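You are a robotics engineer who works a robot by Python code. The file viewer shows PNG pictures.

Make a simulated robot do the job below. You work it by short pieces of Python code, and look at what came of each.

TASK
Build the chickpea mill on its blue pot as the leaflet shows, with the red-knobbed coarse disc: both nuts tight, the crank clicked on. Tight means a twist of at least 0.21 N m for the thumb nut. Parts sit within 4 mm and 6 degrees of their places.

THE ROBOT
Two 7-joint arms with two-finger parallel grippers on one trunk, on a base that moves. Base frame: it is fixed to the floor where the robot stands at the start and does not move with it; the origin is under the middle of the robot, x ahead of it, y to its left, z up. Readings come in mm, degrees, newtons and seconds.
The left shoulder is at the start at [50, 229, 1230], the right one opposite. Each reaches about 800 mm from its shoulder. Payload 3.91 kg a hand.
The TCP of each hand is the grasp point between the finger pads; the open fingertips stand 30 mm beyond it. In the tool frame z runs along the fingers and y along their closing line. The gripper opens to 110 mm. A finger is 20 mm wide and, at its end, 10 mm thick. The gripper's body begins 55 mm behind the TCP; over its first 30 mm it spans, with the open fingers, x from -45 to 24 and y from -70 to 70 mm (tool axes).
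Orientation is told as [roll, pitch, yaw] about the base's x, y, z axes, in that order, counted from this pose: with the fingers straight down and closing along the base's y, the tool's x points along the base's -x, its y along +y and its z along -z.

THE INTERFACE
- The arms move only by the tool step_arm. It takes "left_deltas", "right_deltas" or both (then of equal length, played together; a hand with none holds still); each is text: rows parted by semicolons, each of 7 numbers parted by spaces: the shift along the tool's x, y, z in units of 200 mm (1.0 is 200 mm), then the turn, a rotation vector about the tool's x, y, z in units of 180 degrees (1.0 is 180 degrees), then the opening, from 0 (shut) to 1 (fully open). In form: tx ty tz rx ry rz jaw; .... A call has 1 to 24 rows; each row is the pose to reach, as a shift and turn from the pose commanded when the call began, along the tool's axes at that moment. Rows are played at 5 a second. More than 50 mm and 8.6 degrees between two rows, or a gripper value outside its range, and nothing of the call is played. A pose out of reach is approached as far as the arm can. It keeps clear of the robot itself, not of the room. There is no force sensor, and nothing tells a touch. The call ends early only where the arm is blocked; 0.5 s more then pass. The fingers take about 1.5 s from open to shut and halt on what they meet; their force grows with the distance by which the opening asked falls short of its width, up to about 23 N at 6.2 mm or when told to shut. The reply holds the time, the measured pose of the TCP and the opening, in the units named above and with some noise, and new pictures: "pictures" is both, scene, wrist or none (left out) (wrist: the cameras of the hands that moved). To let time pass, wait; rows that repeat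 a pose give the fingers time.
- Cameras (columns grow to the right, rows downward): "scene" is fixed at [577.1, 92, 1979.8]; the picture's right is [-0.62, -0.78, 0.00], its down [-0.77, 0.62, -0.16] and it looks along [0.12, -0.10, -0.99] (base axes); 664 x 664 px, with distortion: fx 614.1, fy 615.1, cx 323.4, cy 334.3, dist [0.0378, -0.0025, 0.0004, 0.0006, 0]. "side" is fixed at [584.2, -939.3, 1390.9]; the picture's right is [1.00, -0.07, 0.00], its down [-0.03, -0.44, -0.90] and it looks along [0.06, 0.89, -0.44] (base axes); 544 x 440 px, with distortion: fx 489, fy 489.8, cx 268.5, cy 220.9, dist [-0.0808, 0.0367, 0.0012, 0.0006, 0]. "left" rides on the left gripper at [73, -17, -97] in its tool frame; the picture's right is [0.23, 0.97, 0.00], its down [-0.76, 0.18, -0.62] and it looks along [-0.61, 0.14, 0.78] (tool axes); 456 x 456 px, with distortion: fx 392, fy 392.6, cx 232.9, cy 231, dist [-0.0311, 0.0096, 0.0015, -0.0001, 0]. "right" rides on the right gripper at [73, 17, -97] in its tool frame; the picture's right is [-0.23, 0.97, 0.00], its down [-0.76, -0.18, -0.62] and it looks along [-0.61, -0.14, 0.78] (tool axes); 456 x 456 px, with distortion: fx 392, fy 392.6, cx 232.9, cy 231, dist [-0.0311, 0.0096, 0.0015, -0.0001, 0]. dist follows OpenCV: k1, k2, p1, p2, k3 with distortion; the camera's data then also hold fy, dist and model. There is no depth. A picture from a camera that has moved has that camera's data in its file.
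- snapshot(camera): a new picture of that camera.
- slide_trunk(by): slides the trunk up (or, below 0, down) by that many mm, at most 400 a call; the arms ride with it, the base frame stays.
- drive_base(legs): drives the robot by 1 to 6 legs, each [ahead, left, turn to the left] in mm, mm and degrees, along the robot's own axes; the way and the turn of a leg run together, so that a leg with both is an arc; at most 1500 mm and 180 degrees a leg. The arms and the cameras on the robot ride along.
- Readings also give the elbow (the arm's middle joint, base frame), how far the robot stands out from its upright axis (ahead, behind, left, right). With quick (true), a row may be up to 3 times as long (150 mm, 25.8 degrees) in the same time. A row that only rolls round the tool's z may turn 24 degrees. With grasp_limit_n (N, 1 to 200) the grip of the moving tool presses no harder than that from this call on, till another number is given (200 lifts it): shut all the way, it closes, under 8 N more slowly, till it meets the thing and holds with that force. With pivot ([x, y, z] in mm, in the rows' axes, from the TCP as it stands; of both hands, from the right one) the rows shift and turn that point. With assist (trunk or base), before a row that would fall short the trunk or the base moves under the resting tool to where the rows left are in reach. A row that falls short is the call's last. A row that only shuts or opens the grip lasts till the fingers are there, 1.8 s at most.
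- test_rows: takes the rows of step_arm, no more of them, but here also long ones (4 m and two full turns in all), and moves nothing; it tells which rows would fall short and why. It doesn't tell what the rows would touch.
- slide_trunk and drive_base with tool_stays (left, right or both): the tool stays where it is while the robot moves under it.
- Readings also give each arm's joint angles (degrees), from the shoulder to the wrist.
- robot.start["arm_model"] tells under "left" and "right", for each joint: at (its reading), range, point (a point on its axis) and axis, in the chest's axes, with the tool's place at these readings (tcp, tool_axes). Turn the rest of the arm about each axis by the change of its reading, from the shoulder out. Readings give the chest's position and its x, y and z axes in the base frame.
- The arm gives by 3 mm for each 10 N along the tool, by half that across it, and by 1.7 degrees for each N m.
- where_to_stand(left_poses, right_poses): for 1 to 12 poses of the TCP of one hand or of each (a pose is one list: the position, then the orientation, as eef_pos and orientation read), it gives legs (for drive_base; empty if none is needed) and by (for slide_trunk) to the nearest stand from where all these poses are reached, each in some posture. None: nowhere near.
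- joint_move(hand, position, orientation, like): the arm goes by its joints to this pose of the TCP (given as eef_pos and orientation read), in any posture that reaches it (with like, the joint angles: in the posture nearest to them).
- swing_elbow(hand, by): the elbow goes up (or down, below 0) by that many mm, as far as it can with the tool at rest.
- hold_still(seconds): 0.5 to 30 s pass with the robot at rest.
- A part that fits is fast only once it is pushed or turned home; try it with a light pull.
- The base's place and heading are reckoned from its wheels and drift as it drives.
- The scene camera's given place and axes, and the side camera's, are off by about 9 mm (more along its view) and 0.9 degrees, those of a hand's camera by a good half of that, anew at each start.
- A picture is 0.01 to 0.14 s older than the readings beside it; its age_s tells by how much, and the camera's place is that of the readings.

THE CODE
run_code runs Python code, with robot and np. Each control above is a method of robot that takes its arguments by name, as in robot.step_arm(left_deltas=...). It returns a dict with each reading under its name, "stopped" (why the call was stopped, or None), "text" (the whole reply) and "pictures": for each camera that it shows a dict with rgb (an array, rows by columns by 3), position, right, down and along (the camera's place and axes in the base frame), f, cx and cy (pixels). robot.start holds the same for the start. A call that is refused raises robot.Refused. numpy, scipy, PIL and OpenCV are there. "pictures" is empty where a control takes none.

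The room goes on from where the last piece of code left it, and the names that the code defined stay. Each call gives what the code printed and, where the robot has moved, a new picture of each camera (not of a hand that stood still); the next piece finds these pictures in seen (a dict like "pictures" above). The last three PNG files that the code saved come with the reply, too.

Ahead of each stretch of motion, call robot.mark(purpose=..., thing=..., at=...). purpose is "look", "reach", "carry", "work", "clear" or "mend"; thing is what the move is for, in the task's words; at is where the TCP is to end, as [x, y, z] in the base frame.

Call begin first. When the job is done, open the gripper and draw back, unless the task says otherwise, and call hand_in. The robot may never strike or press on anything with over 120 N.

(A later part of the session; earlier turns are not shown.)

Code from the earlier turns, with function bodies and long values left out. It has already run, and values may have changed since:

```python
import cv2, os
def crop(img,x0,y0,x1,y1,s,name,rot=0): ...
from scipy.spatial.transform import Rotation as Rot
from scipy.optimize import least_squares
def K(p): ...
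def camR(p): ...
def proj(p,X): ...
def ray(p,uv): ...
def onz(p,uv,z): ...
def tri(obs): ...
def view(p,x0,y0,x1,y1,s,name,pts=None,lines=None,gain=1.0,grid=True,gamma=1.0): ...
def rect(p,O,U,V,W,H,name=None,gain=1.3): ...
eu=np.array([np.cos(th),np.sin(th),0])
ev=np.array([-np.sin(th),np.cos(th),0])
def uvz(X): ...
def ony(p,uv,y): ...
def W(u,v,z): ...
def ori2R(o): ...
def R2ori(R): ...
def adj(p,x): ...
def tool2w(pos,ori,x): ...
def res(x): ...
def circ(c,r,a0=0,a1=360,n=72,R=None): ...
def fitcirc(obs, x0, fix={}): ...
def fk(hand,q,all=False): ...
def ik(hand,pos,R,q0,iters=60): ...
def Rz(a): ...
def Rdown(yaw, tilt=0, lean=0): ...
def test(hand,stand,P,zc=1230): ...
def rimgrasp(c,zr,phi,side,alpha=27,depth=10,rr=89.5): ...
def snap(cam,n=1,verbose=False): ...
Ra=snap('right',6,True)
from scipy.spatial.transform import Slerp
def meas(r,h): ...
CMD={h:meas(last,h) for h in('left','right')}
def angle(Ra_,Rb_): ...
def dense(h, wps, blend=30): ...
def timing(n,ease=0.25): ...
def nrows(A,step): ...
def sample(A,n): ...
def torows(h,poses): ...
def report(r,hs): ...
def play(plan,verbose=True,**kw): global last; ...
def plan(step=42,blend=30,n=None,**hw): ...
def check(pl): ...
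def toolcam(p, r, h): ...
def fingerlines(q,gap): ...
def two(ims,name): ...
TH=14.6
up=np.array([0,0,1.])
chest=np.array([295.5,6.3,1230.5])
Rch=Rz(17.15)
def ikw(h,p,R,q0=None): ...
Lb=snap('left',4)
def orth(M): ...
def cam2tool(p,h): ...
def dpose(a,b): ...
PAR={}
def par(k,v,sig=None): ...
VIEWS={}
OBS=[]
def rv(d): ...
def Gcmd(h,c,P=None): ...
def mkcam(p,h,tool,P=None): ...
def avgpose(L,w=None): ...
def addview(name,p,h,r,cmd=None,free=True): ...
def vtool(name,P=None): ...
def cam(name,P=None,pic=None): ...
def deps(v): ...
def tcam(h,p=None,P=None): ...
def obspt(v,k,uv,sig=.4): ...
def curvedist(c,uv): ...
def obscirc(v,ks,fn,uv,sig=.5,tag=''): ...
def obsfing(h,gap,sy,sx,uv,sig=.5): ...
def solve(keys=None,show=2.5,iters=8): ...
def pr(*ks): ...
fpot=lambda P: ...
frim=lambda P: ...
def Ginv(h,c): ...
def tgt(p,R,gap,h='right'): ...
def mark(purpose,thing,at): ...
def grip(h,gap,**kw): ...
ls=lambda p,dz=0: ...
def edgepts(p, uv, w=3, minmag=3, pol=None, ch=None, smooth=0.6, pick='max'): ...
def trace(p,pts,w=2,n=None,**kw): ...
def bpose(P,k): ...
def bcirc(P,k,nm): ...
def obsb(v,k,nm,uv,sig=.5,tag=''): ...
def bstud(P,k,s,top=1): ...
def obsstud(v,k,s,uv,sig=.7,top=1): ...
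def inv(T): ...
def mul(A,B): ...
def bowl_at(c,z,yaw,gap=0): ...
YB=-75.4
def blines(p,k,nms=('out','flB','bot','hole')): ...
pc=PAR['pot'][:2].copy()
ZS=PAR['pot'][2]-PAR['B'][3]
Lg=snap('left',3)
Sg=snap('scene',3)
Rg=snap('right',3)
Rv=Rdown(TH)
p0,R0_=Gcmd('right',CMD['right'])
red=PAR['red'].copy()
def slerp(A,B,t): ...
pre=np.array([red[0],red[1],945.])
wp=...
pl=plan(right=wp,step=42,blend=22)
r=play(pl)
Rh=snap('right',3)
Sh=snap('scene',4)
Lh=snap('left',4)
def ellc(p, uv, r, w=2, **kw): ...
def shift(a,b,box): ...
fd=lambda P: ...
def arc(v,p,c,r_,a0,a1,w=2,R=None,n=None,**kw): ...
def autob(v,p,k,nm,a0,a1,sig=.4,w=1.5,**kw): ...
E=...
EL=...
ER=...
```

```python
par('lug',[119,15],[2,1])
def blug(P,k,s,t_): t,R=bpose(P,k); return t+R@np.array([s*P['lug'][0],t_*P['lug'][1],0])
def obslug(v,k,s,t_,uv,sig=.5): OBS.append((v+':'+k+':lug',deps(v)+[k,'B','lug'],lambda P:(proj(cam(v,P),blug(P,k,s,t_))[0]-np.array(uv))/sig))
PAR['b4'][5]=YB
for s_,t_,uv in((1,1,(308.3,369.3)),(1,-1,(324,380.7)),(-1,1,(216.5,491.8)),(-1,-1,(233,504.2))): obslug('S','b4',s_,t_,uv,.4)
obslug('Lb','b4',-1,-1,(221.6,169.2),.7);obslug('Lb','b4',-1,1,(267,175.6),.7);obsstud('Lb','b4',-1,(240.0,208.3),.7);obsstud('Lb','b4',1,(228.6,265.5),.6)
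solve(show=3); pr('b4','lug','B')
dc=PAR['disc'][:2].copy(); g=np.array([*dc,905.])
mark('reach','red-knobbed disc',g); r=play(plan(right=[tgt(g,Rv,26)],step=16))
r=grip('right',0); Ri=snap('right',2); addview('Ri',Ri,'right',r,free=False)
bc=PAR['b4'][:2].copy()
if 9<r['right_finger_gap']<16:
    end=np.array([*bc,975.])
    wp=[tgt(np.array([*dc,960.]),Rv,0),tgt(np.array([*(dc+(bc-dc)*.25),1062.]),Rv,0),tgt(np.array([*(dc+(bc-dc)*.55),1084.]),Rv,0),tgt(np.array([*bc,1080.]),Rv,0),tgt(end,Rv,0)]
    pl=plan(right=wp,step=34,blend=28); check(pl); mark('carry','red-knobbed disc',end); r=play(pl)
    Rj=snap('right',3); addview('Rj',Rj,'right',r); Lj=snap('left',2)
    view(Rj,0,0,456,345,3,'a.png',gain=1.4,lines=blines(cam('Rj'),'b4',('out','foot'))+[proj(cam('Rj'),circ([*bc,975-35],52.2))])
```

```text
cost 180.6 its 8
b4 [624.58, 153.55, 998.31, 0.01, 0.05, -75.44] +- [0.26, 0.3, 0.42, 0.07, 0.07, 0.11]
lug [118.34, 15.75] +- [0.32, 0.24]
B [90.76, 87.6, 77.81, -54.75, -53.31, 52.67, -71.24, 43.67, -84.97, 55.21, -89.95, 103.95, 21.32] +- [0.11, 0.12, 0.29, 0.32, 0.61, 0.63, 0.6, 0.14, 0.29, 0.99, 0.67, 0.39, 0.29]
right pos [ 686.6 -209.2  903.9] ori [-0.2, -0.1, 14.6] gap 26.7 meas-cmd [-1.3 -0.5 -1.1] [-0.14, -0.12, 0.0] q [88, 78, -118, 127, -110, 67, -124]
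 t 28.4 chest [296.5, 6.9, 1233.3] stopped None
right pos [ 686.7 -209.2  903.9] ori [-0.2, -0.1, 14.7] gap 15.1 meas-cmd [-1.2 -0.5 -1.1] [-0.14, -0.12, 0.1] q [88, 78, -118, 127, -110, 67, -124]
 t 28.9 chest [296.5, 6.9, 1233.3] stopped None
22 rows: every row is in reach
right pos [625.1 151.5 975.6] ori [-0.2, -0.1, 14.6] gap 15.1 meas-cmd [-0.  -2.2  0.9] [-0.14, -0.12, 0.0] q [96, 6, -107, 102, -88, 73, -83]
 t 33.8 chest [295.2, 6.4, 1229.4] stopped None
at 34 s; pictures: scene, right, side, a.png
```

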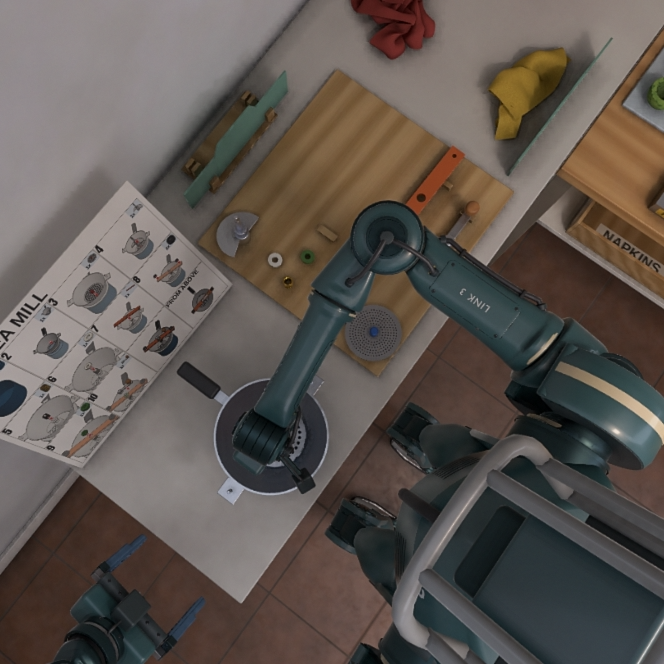

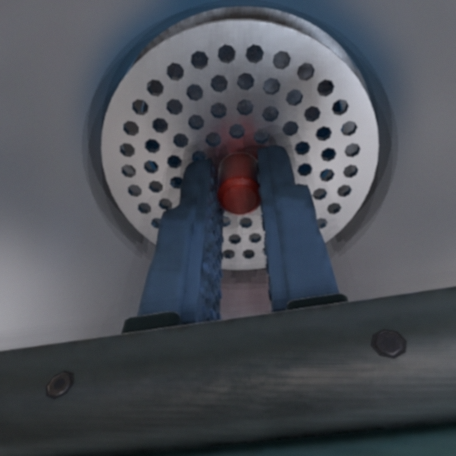

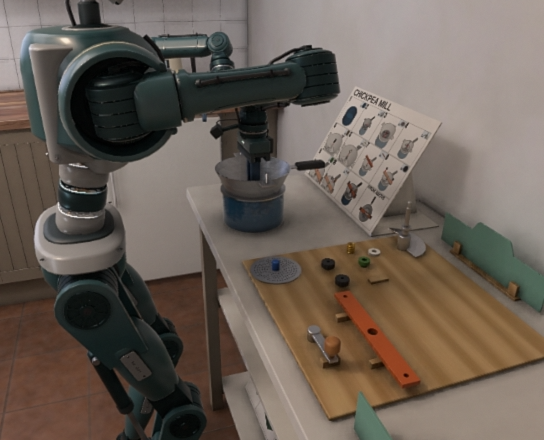

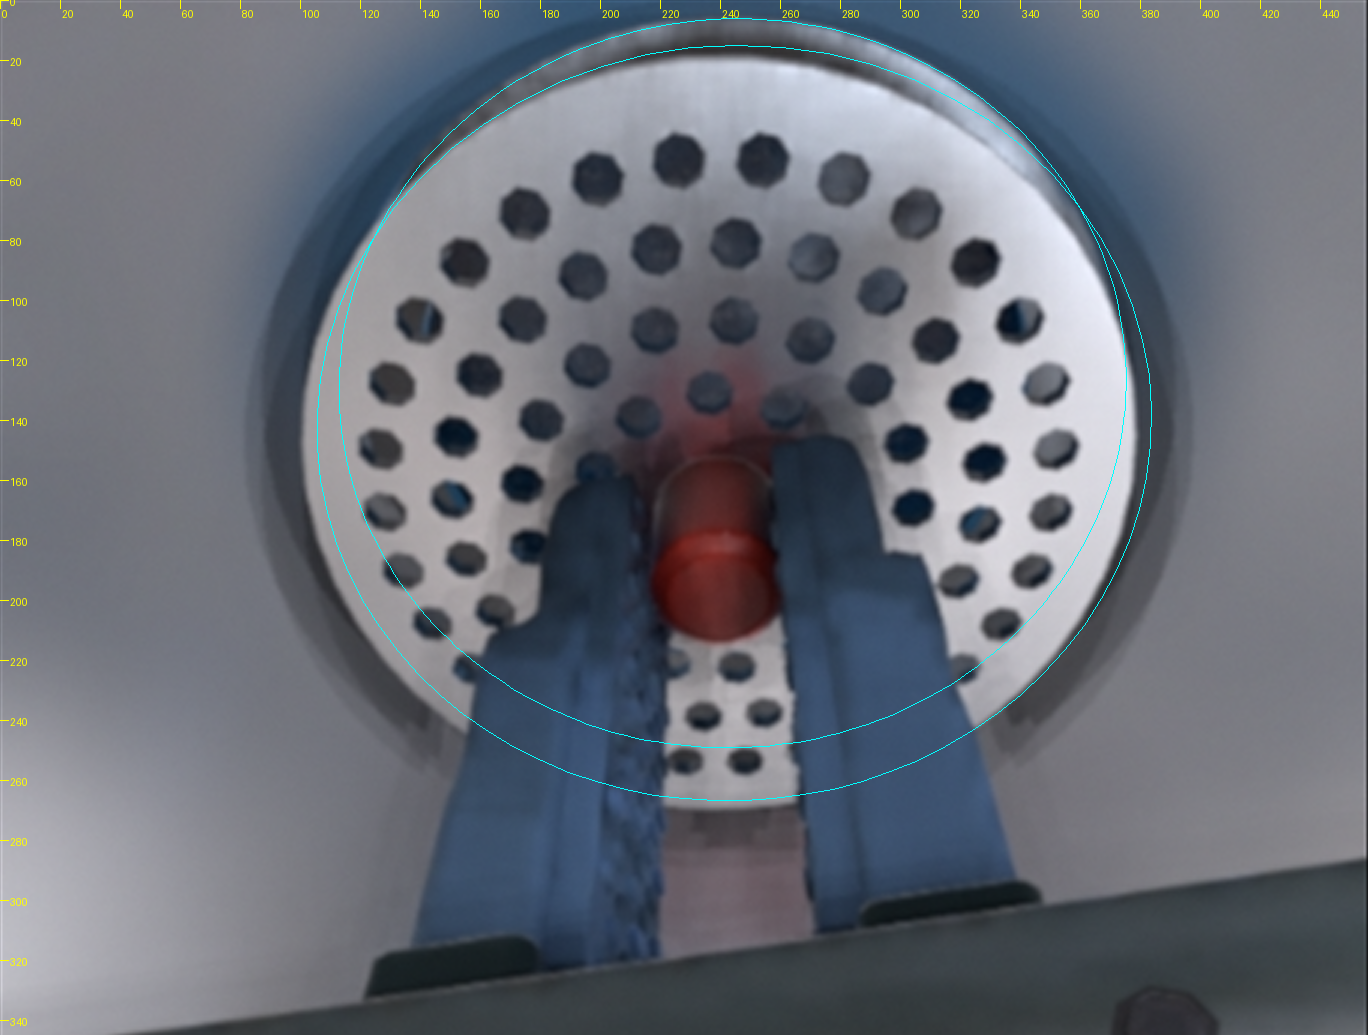

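```python
e=np.vstack([trace(Rj,[(152,240),(115,200),(101,150),(118,88),(165,40),(240,18.5),(320,40),(365,90),(378.5,148),(365,198),(330,238)],2),trace(Rj,[(226,269),(245,269.5),(263,268)],2)])
def fit_tool_circle(e,x0,fixr=None,h='right',tilt=False):
    q=tcam(h)
    def f(x):
        R=rv([x[4],x[5],0]) if tilt else None
        return np.r_[curvedist(proj(q,circ(x[:3],fixr or x[3],n=721,R=R)),e),(x[3]-x0[3])*1e-3]
    s=least_squares(f,np.r_[x0,0,0] if tilt else np.array(x0,float),diff_step=None,x_scale=1,loss='soft_l1',f_scale=.5,jac=lambda x:np.array([(f(x+d)-f(x-d))/.02 for d in np.eye(len(x))*.01]).T)
    return s.x,np.sqrt(np.mean(s.fun**2))
x,rms=fit_tool_circle(e,[0,0,35,52.19],52.19); print(x.round(2).tolist(),rms)
print(fit_tool_circle(e,[0,0,35,52.19],52.19,tilt=True)[0].round(2).tolist())
print('reading-cmd',dpose(meas(r,'right'),Gcmd('right',CMD['right'])),'cam-cmd',dpose(cam2tool(Rj,'right'),Gcmd('right',CMD['right'])))
for v in VIEWS:
    V=VIEWS[v]
    if V['h']=='right':
        T,R=fk('right',V['q']); g=Gcmd('right',V['cmd']); print(v,'fk-cmd',dpose((Rch@T+chest,Rch@R),g),'cam',dpose(cam2tool(V['p'],'right'),g))
cj=mkcam(Rj,'right',Gcmd('right',CMD['right']))
view(Rj,60,0,420,200,4,'a.png',gain=1.6,lines=blines(cj,'b4',('foot','hole')))
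view(Lj,150,170,330,300,7,'b.png',gain=1.4,lines=[proj(cam('Lb'),tool2w(Gcmd('right',CMD['right'])[0],R2ori(Rv),[(s*10,17.5,z) for s,z in((1,-45),(1,30),(-1,30),(-1,-45))]))])
```

```text
[-0.2, 0.06, 34.41, 52.19] 0.3875476147900157
[-0.21, 0.07, 34.45, 52.19, 0.07, -0.12]
reading-cmd ([0.52, -2.05, 0.6], [-0.17, -0.15, -0.0]) cam-cmd ([1.27, -1.56, -0.8], [-0.28, -0.01, -0.06])
Ra fk-cmd ([-0.33, -1.21, 0.82], [0.03, -0.04, 0.02]) cam ([-0.8, -0.15, -0.29], [0.02, -0.02, 0.02])
Rb fk-cmd ([0.17, -1.66, -0.71], [0.23, -0.02, -0.17]) cam ([-0.33, -0.12, -0.96], [0.14, 0.06, -0.19])
Rc fk-cmd ([-0.53, -0.98, -1.7], [0.01, 0.04, -0.08]) cam ([0.58, -0.72, 0.88], [-0.04, 0.02, -0.19])
Rd fk-cmd ([-1.2, -1.1, -0.62], [-0.0, 0.26, -0.07]) cam ([0.04, -0.12, 0.74], [0.04, 0.41, -0.11])
Re fk-cmd ([-1.01, -0.71, 1.09], [-0.25, 0.43, 0.1]) cam ([-0.33, 1.35, -0.67], [-0.14, 0.36, 0.03])
Rf fk-cmd ([-0.48, -1.46, 1.51], [0.13, -0.07, -0.0]) cam ([-0.66, -0.05, 0.68], [0.19, 0.01, 0.08])
Rg fk-cmd ([-0.75, -0.65, 2.38], [-0.28, -0.13, 0.01]) cam ([-0.43, 1.09, 0.23], [-0.29, -0.13, -0.07])
Rh fk-cmd ([-0.37, -1.67, 1.51], [-0.08, -0.14, 0.28]) cam ([-1.23, -0.56, 0.36], [0.01, -0.03, 0.31])
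Ri fk-cmd ([-0.4, -1.65, -2.07], [-0.17, -0.08, 0.0]) cam ([0.37, -0.18, -0.84], [-0.11, -0.05, 0.04])
Rj fk-cmd ([0.4, -1.79, 2.36], [-0.14, -0.09, -0.04]) cam ([1.27, -1.56, -0.8], [-0.28, -0.01, -0.06])
at 34 s; pictures: a.png, b.png
```

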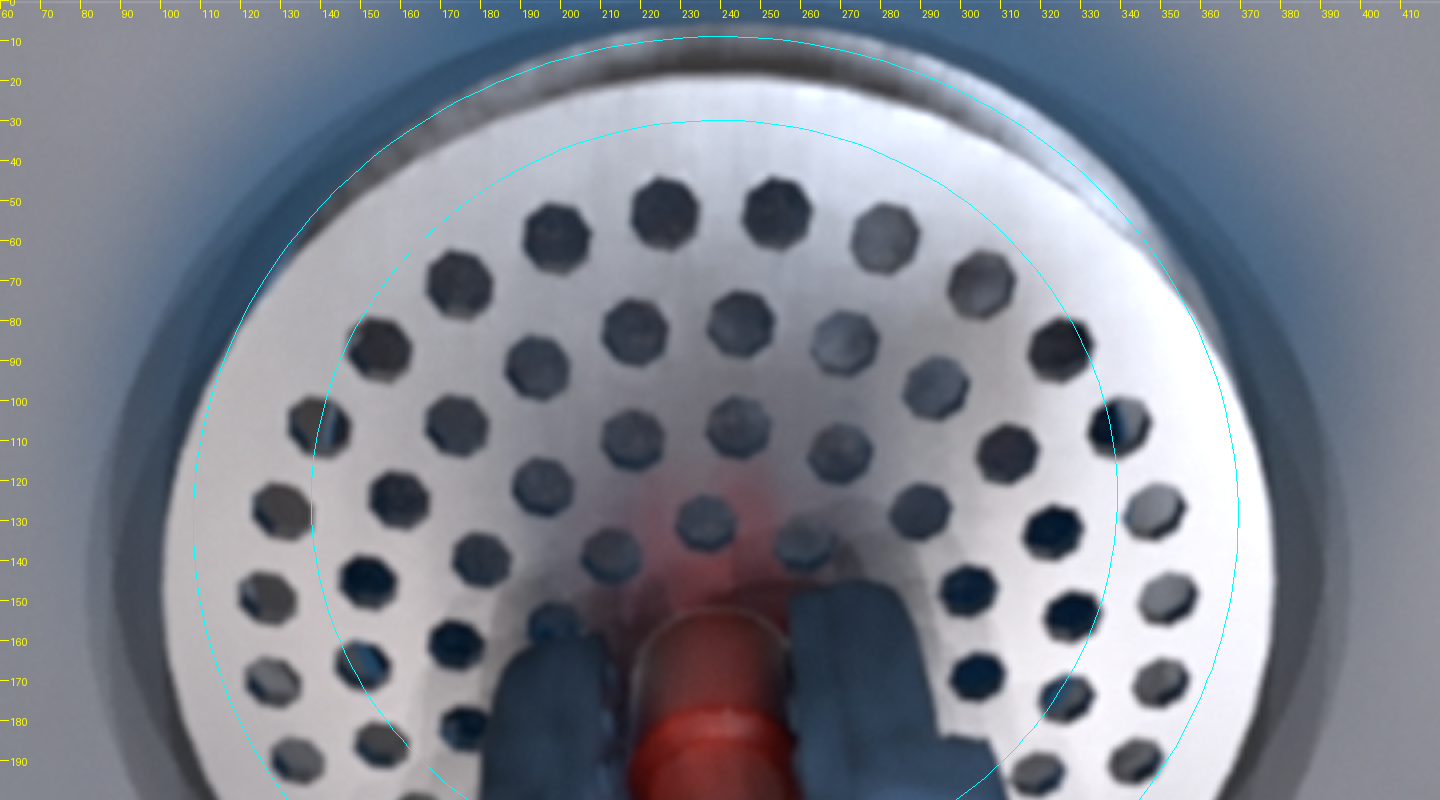

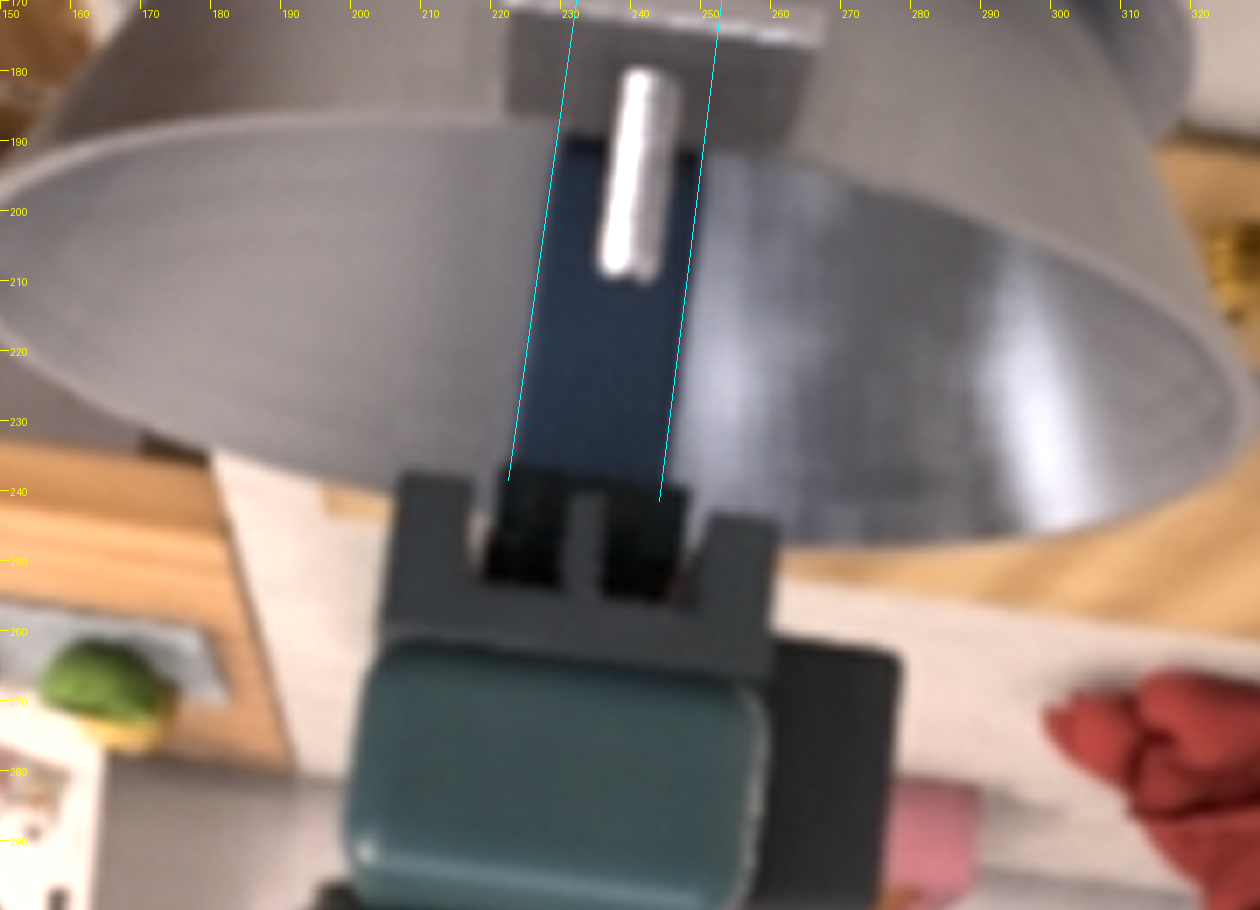

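```python
es=trace(Rj,[(160,32),(190,15.5),(240,5.5),(290,13.5),(325,30),(352,54)],2.5,ch=[.33]*3,pol=None)
ef=np.vstack([trace(Rj,[(135,252),(100,205),(82,145),(95,85),(130,38)],2.5),trace(Rj,[(372,55),(393,105),(397,155),(380,210),(345,250)],2.5)])
xs,rm=fit_tool_circle(es,[0,0,61,52.7],52.7); print('seat',xs.round(2).tolist(),rm)
q=tcam('right')
for zz in (61,62,63):
    f=lambda x:curvedist(proj(q,circ([x[0],x[1],zz],52.7,n=721)),es)
    print(zz,least_squares(f,[.1,.1],jac=lambda x:np.array([(f(x+d)-f(x-d))/.02 for d in np.eye(2)*.01]).T).x.round(2).tolist())
view(Rj,60,0,420,280,4,'a.png',gain=1.6,pts=np.vstack([es,ef]))
```

```text
seat [1.19, 1.52, 44.68, 52.7] 1.0534546672717255
61 [-0.89, 2.38]
62 [-1.01, 2.41]
63 [-1.13, 2.45]
at 34 s; pictures: a.png
```

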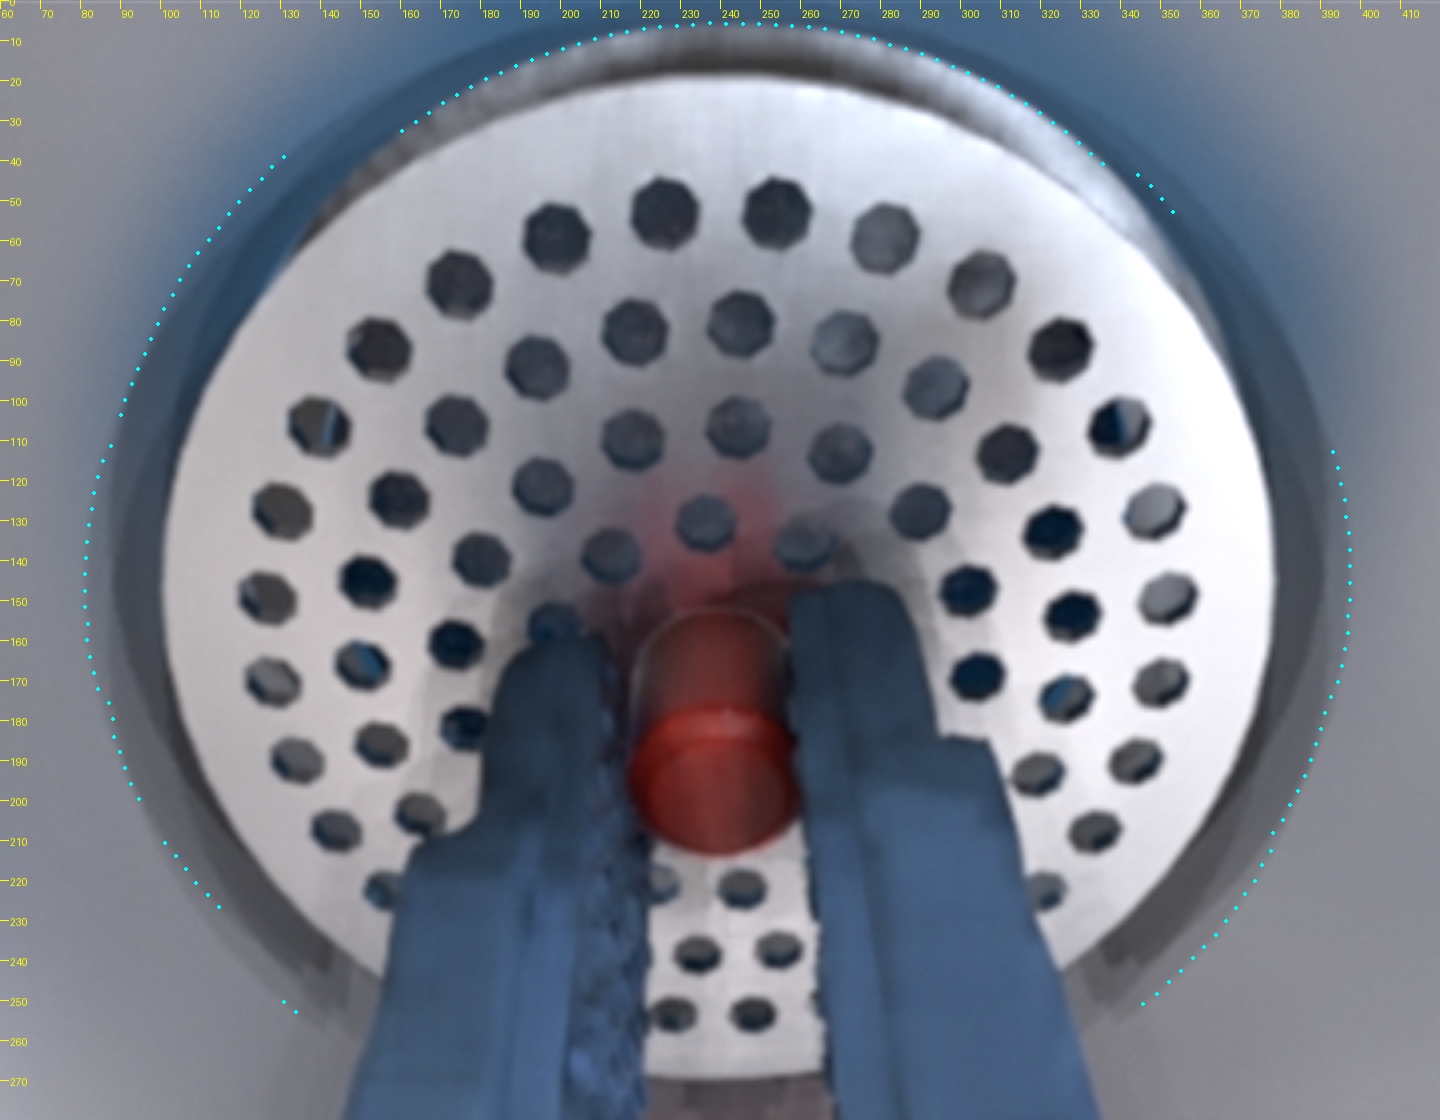

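```python
end=np.array([*bc,950.0])+0.6*ev-0.4*eu
mark('carry','red-knobbed disc',end); r=play(plan(right=[tgt(end,Rv,0)],step=8))
Rk=snap('right',2)
def discfit(p):
    q=tcam('right'); e=np.vstack([edgepts(p,proj(q,circ([-.2,.06,34.4],52.19,-125,125,50)),5,ch=[.33]*3,pol=None)]); return fit_tool_circle(e,[0,0,35,52.19],52.19,tilt=True)
x,rm=discfit(Rk); print(x.round(2).tolist(),rm)
view(Rk,60,0,420,280,3.5,'a.png',gain=1.6)
```

```text
right pos [625.1 153.9 949.3] ori [-0.2, -0.1, 14.6] gap 15.1 meas-cmd [ 0.5 -0.3 -0.4] [-0.14, -0.12, 0.0] q [93, 5, -110, 101, -90, 71, -83]
 t 35.0 chest [295.2, 6.4, 1229.4] stopped None
[-0.82, -0.22, 34.7, 52.19, -0.78, 1.91] 1.4562404613698006
at 35 s; pictures: scene, right, side, a.png
```

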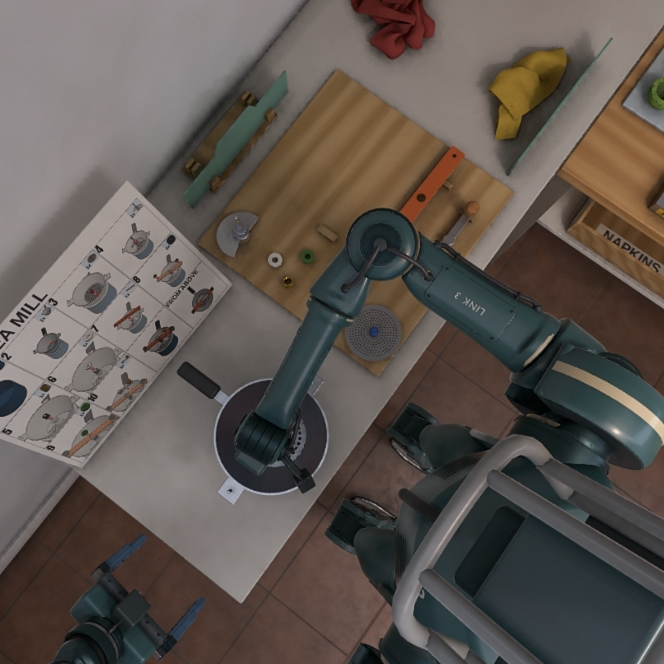

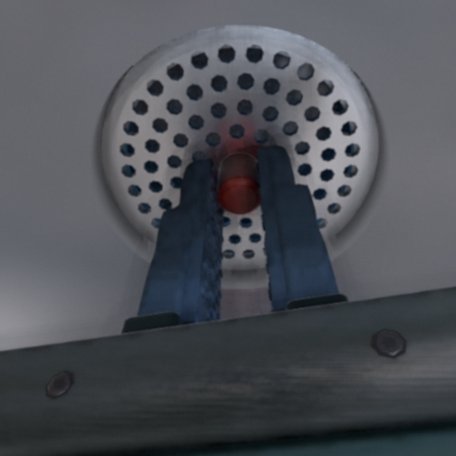

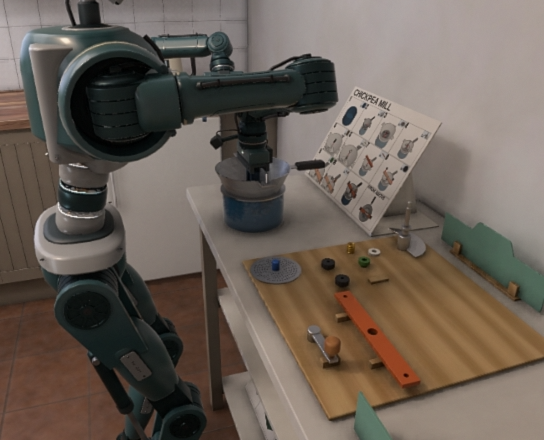

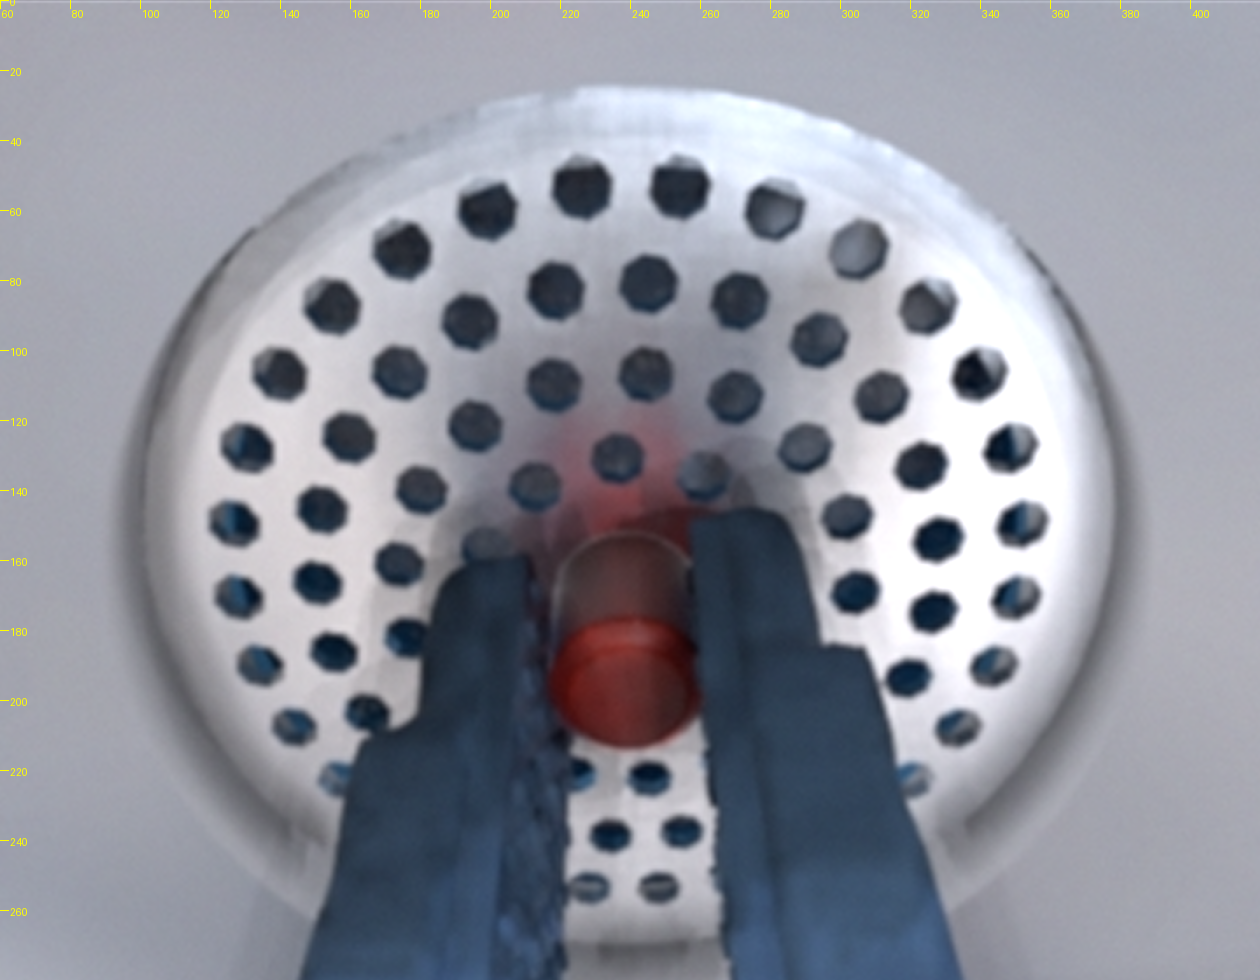

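```python
mark('clear','red-knobbed disc',end); r=grip('right',26); Rl=snap('right',2)
print('disc shift on release (px)',shift(Rk,Rl,(150,40,330,120)))
st_=PAR['shaft_top'].copy(); print(st_)
pre=np.array([st_[0],st_[1],1026.])
wp=[tgt(np.array([*bc,1030.]),Rv,28),tgt(np.array([*(bc+(pre[:2]-bc)*.25),1068.]),Rv,30),tgt(np.array([*(bc+(pre[:2]-bc)*.85),1062.]),Rv,34),tgt(pre,Rv,34)]
pl=plan(right=wp,step=40,blend=25); check(pl); mark('reach','paddle',pre); r=play(pl)
Rm=snap('right',4); addview('Rm',Rm,'right',r); Sm=snap('scene',3); Lm=snap('left',3); Dm=snap('side',3)
view(Rm,130,20,350,220,6,'a.png',gain=1.3,pts=proj(cam('Rm'),[PAR['shaft_top'],[*st_[:2],866.6]]))
view(Sm,205,360,350,510,7,'b.png',gain=1.3,lines=blines(cam('S'),'b4',('out',)))
view(Dm,380,180,440,265,12,'c.png',gain=1.4)
```

```text
right pos [625.1 154.  949.4] ori [-0.2, -0.1, 14.6] gap 26.2 meas-cmd [ 0.5 -0.2 -0.3] [-0.14, -0.12, 0.0] q [93, 5, -110, 101, -90, 71, -83]
 t 35.6 chest [295.1, 6.3, 1229.5] stopped None
disc shift on release (px) ([-0.15000000596046448, -0.1599999964237213], 0.989)
[950.4 -24.4 979.7]
15 rows: every row is in reach
right pos [ 951.4  -25.3 1025.9] ori [0.1, -0.1, 14.7] gap 33.6 meas-cmd [ 0.5 -1.  -0.1] [0.15, -0.04, 0.1] q [94, 24, -103, 52, -80, 84, -151]
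 t 39.1 chest [295.1, 6.3, 1229.2] stopped None
at 39 s; pictures: scene, right, side, a.png, b.png, c.png
```

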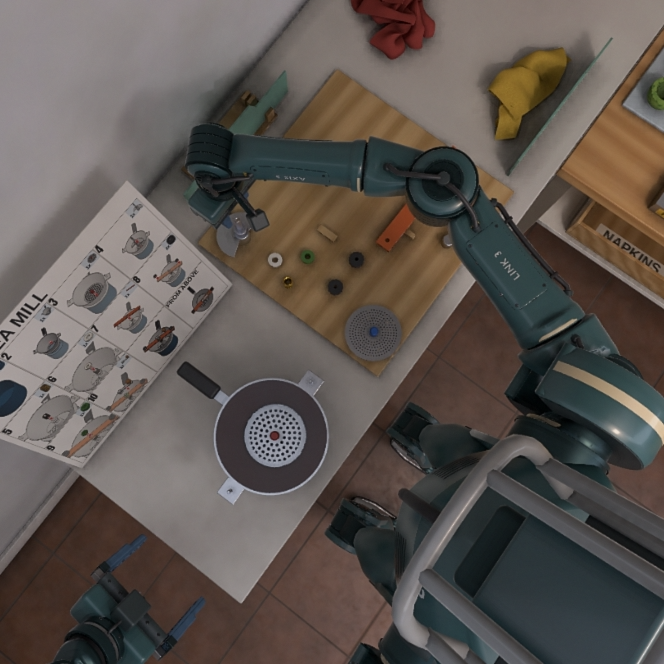

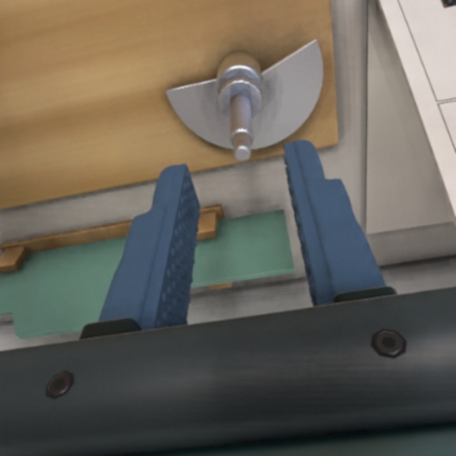

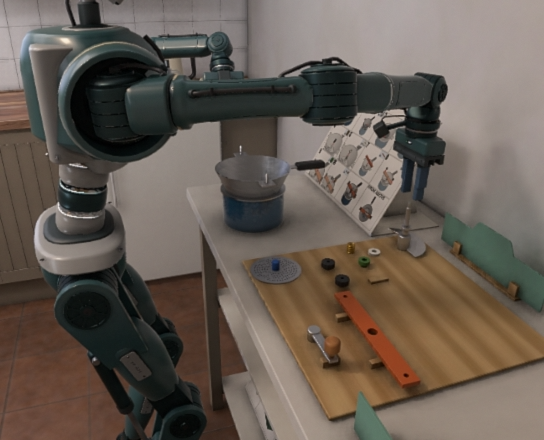

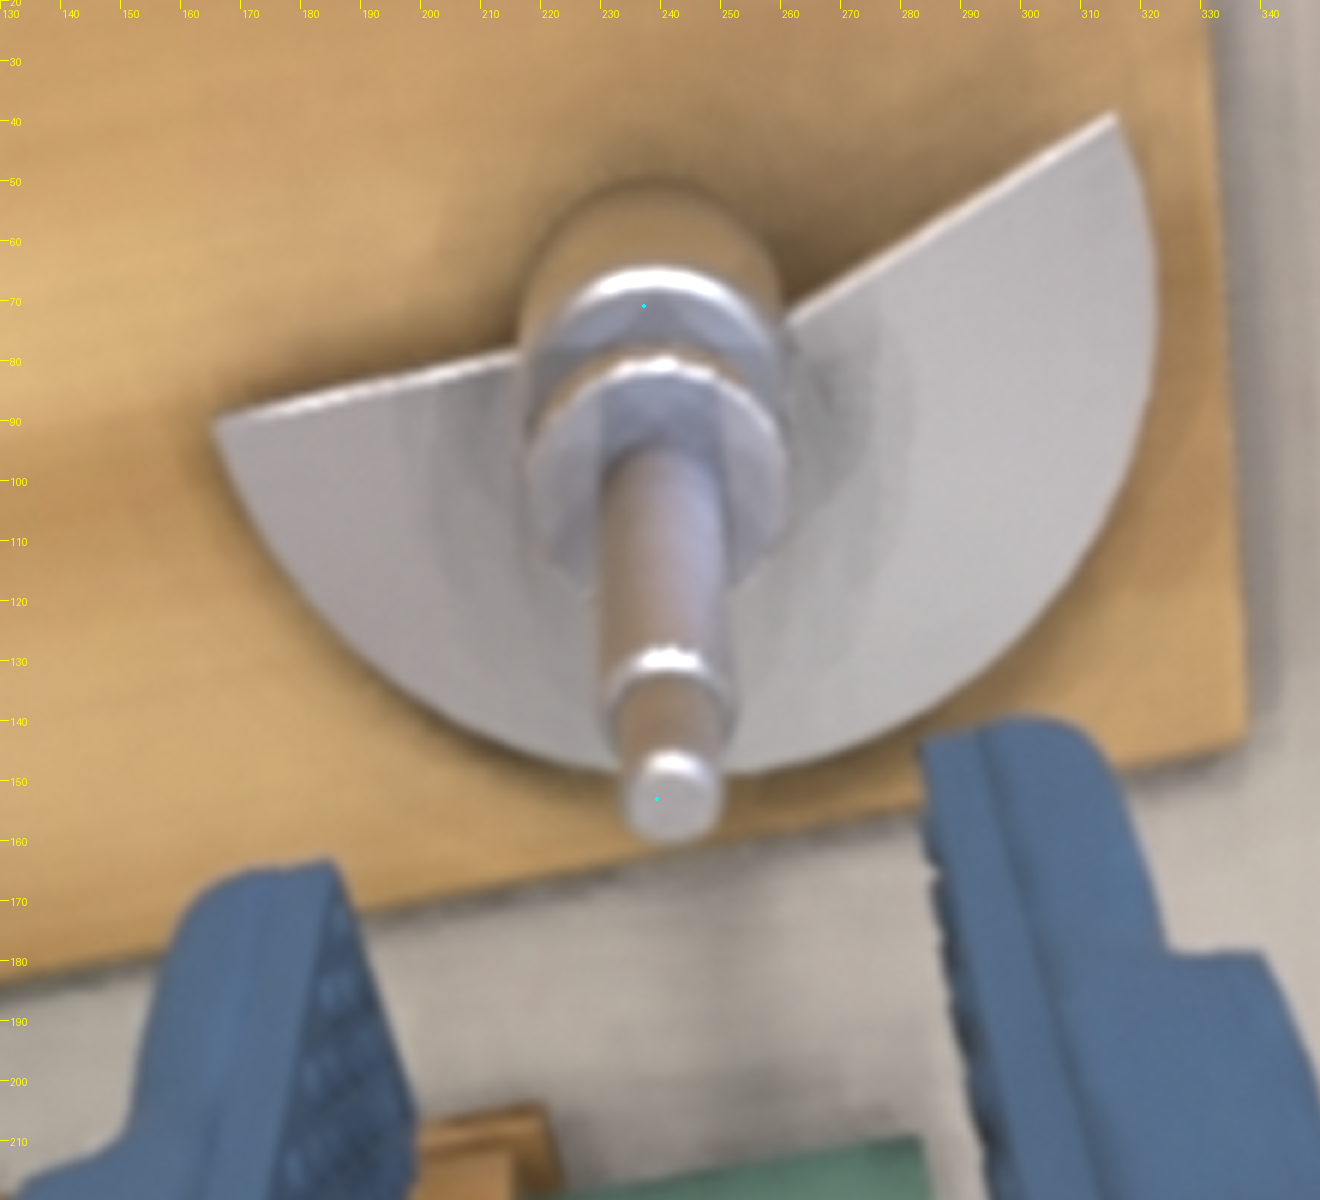

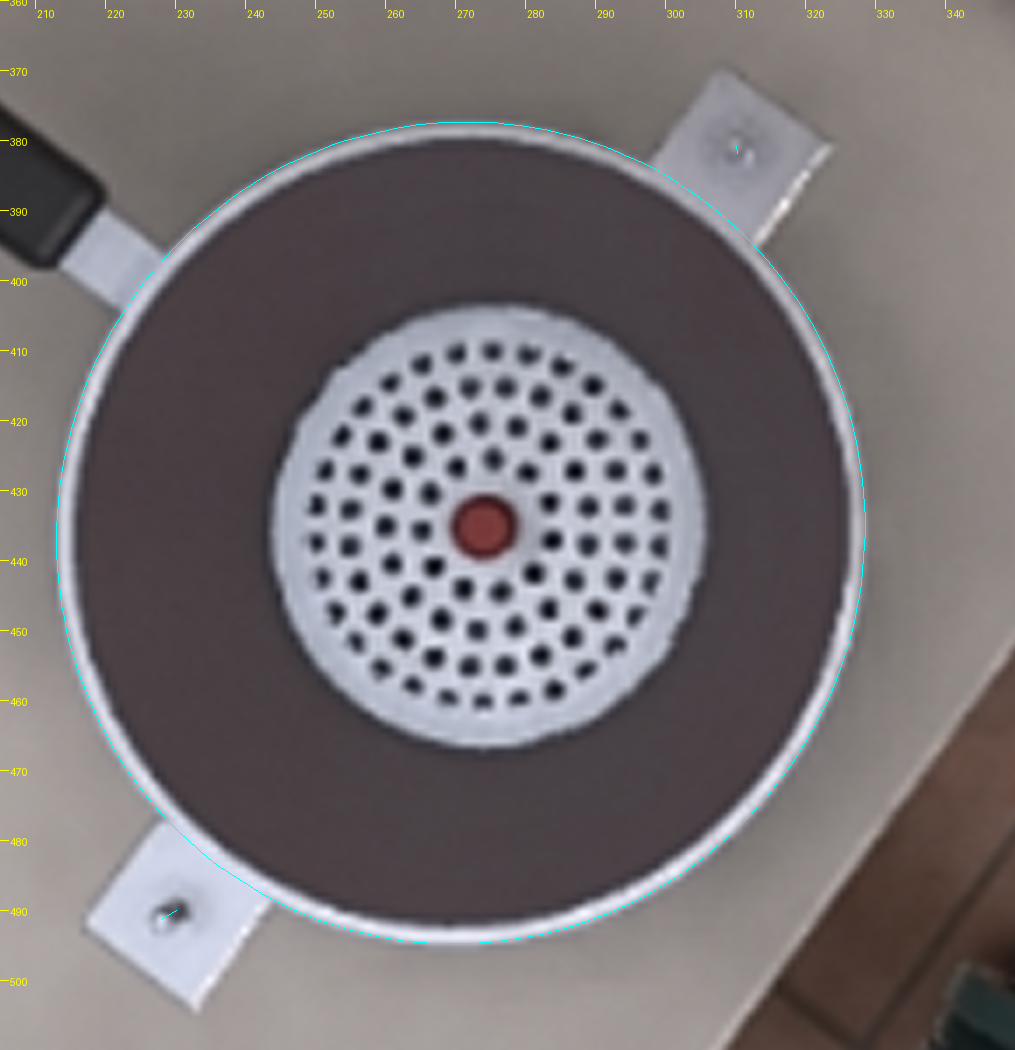

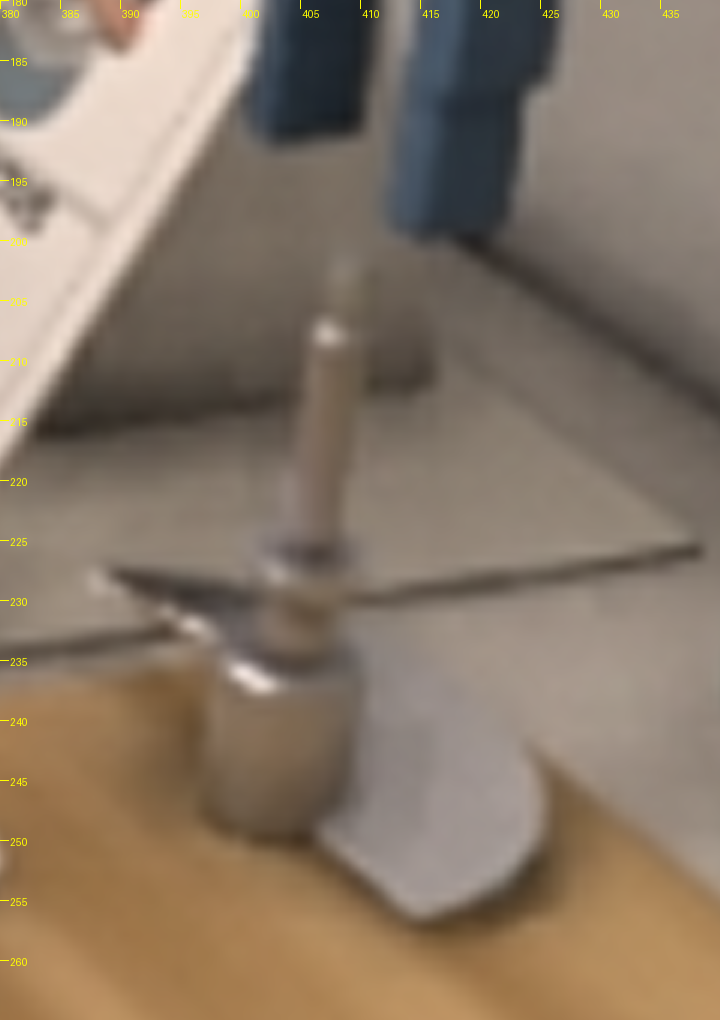

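```python
par('pad',[951,-24,980,965,922,900,3.5,4.8,11.5,14])  # x,y, z tip, z shoulder, z collar, z hub top, radii
def obsf(v,ks,fn,uv,sig,tag): OBS.append((v+':'+tag,deps(v)+ks,lambda P:(proj(cam(v,P),fn(P))[0]-np.array(uv))/sig))
OBS.append(('tiepad',['pad','shaft_top'],lambda P:(P['pad'][:3]-P['shaft_top'])/.1))
pz=lambda i:(lambda P:np.array([P['pad'][0],P['pad'][1],P['pad'][i]]))
obsf('Rm',['pad'],pz(2),(242.0,153.5),.5,'tip'); obsf('D',['pad'],pz(3),(407.8,207.6),.7,'sh'); obsf('D',['pad'],pz(4),(405.4,226.2),.7,'col')
obscirc('Rm',['pad'],lambda P:(pz(4)(P),P['pad'][8]),[(217.6,100),(261.2,100),(240,81.5),(222,112),(256,113),(226,86.5),(253,86)],.7,'col')
obscirc('Rm',['pad'],lambda P:(pz(3)(P),P['pad'][7]),[(230.6,139),(253.2,138),(242,127.8)],.7,'sh')
obscirc('Rm',['pad'],lambda P:(pz(2)(P),P['pad'][6]),[(233.6,153),(250.3,153),(242,160.6)],.7,'tip')
obscirc('Rm',['pad','board_NR'],lambda P:([*P['pad'][:2],P['board_NR'][2]],P['pad'][9]),[(238.5,49.3),(223,57),(254,56),(217.5,68),(259.5,66)],.7,'hub')
obscirc('Ra',['pad','board_NR'],lambda P:([*P['pad'][:2],P['board_NR'][2]],P['pad'][9]),[(296.5,262.8),(287,267),(306,267.5)],.7,'hub')
obscirc('Ra',['pad'],lambda P:(pz(4)(P),P['pad'][8]),[(291.5,305),(312,304),(302,297.3)],.7,'col')
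obsf('Rm',['blade_tip'],lambda P:P['blade_tip'],(316,39),1.,'bt'); obsf('Ra',['blade_tip'],lambda P:P['blade_tip'],(338,273.7),1.,'bt')
solve(show=3); pr('pad','vRm','heright','Gright','board_NR','blade_tip')
print('in tool',mul(inv(vtool('Rm')),(PAR['pad'][:3],np.eye(3)))[0], dpose(vtool('Rm'),Gcmd('right',CMD['right'])))
kc,s=ellc(Sm,(274,435.2),4.6,1.5,ch=[.33]*3); kn=onz(cam('S'),[kc],PAR['b4'][2]+PAR['B'][8]+20); print('knob',kc,kn,PAR['b4'][:2])
```

```text
cost 199.0 its 8
  big S:b0:out [-0.6 -0.   0.4  0.5 -0.5 -3. ]
pad [950.44, -23.53, 978.95, 964.74, 920.61, 900.0, 3.36, 4.92, 10.98, 13.51] +- [0.56, 0.38, 0.92, 1.1, 1.04, 1000.0, 0.18, 0.21, 0.16, 0.29]
vRm [-0.41, -0.11, 0.07, -0.04, 0.01, -0.03] +- [0.36, 0.35, 0.4, 0.07, 0.07, 0.07]
heright [-0.01, -2.84, -0.9, 0.07, 0.42, -0.61] +- [0.33, 0.22, 0.52, 0.07, 0.09, 0.07]
Gright [-0.21, -0.49, 0.04, 0.02, 0.02, 0.0] +- [0.29, 0.29, 0.29, 0.05, 0.05, 0.04]
board_NR [700.99, -478.17, 866.72] +- [0.99, 1.17, 0.83]
blade_tip [922.98, 16.08, 896.87] +- [0.75, 0.68, 1.66]
in tool [ 0.3  1.4 47. ] ([0.41, -0.17, -0.07], [0.11, -0.02, 0.04])
knob [274.1 435.2] [624.1 153.6 933.3] [624.6 153.5]
at 39 s; pictures: none, as the robot has not moved
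```

```python
from scipy import ndimage as ndi
def holes(p,box,thr=0.55,amin=15,amax=500,k=31):
    g=p['f32'].mean(2); bg=cv2.morphologyEx(g,cv2.MORPH_CLOSE,cv2.getStructuringElement(cv2.MORPH_ELLIPSE,(k,k)))
    m=g<thr*bg; lab,n=ndi.label(m); out=[]
    for i,sl in enumerate(ndi.find_objects(lab)):
        mm=lab[sl]==i+1; a=mm.sum()
        if not amin<a<amax or a<0.6*mm.size: continue
        y,x=np.nonzero(mm); x=x.mean()+sl[1].start; y=y.mean()+sl[0].start
        if box[0]<x<box[2] and box[1]<y<box[3]: out.append((x,y))
    return np.array(out)
H=holes(Rh,(125,0,355,215),k=21); Hw=onz(cam('Rh'),H,PAR['disc'][2])[:,:2]-PAR['disc'][:2]
rr=np.linalg.norm(Hw,axis=1); aa=np.degrees(np.arctan2(Hw[:,1],Hw[:,0]))%360
for lo,hi in((10,20),(20,29),(29,38),(38,48)):
    m=(rr>lo)&(rr<hi); print(rr[m].mean().round(2),rr[m].std().round(2),np.sort(aa[m]).round(1))
pa=PAR['pad'][:2].copy(); g=np.array([*pa,962.])
mark('reach','paddle',g); r=play(plan(right=[tgt(g,Rv,24)],step=20))
r=grip('right',0); Rn=snap('right',2); addview('Rn',Rn,'right',r,free=False)
if 6<r['right_finger_gap']<12:
    kc=np.array([624.3,153.6]); end=np.array([*kc,1042.])
    wp=[tgt(np.array([*pa,1010.]),Rv,0),tgt(np.array([*(pa+(kc-pa)*.25),1105.]),Rv,0),tgt(np.array([*(pa+(kc-pa)*.55),1128.]),Rv,0),tgt(np.array([*kc,1126.]),Rv,0),tgt(end,Rv,0)]
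    pl=plan(right=wp,step=32,blend=26); check(pl); mark('carry','paddle',end); r=play(pl)
    Ro=snap('right',4); addview('Ro',Ro,'right',r); Lo=snap('left',3)
    two([view(Rn,140,40,350,260,3.3,None,gain=1.3),view(Ro,140,0,350,220,3.3,None,gain=1.4)],'a.png')
    view(Lo,180,170,300,300,7,'b.png',gain=1.4)
```

```text
16.26 0.2 [ 55.4  88.5 120.9 153.5 185.4 218.2 250.9 283.7 316.3]
25.04 0.13 [  9.   30.1  51.6  93.8 115.  136.2 157.3 178.3 199.3 220.5 241.5 262.6 283.7 305.  326.4 347.5]
33.83 0.17 [ 14.2  29.3  44.3  89.3 104.4 119.4 134.3 149.3 164.3 179.1 194.1 209.  224.  239.  254.  269.  284.  299.1 314.3 328.9 344.1 359.2]
42.67 0.14 [  8.2  20.2  32.2  80.4  92.3 104.3 116.4 128.3 140.3 152.2 164.2 176.2 188.1 200.1 212.1 224.  236.  248.  260.  272.1 284.  296.  332.5 344.1 356.1]
right pos [950.9 -23.9 961. ] ori [0.1, 0.0, 14.7] gap 23.3 meas-cmd [ 0.2 -0.8 -1. ] [0.12, 0.04, 0.1] q [88, 23, -104, 49, -82, 78, -152]
 t 40.5 chest [295.1, 6.3, 1229.2] stopped None
right pos [951.5 -24.6 962.1] ori [0.0, 0.0, 14.7] gap 10.1 meas-cmd [ 0.8 -1.5  0.1] [0.02, 0.02, 0.1] q [88, 23, -104, 49, -82, 78, -152]
 t 41.2 chest [295.1, 6.3, 1229.2] stopped None
22 rows: every row is in reach
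right pos [ 623.2  152.7 1041.1] ori [0.1, 0.0, 14.7] gap 10.1 meas-cmd [-1.3 -1.4 -0.7] [0.12, 0.04, 0.1] q [104, 7, -103, 103, -78, 76, -85]
 t 46.0 chest [296.4, 7.0, 1231.1] stopped None
at 46 s; pictures: scene, right, side, a.png, b.png
```

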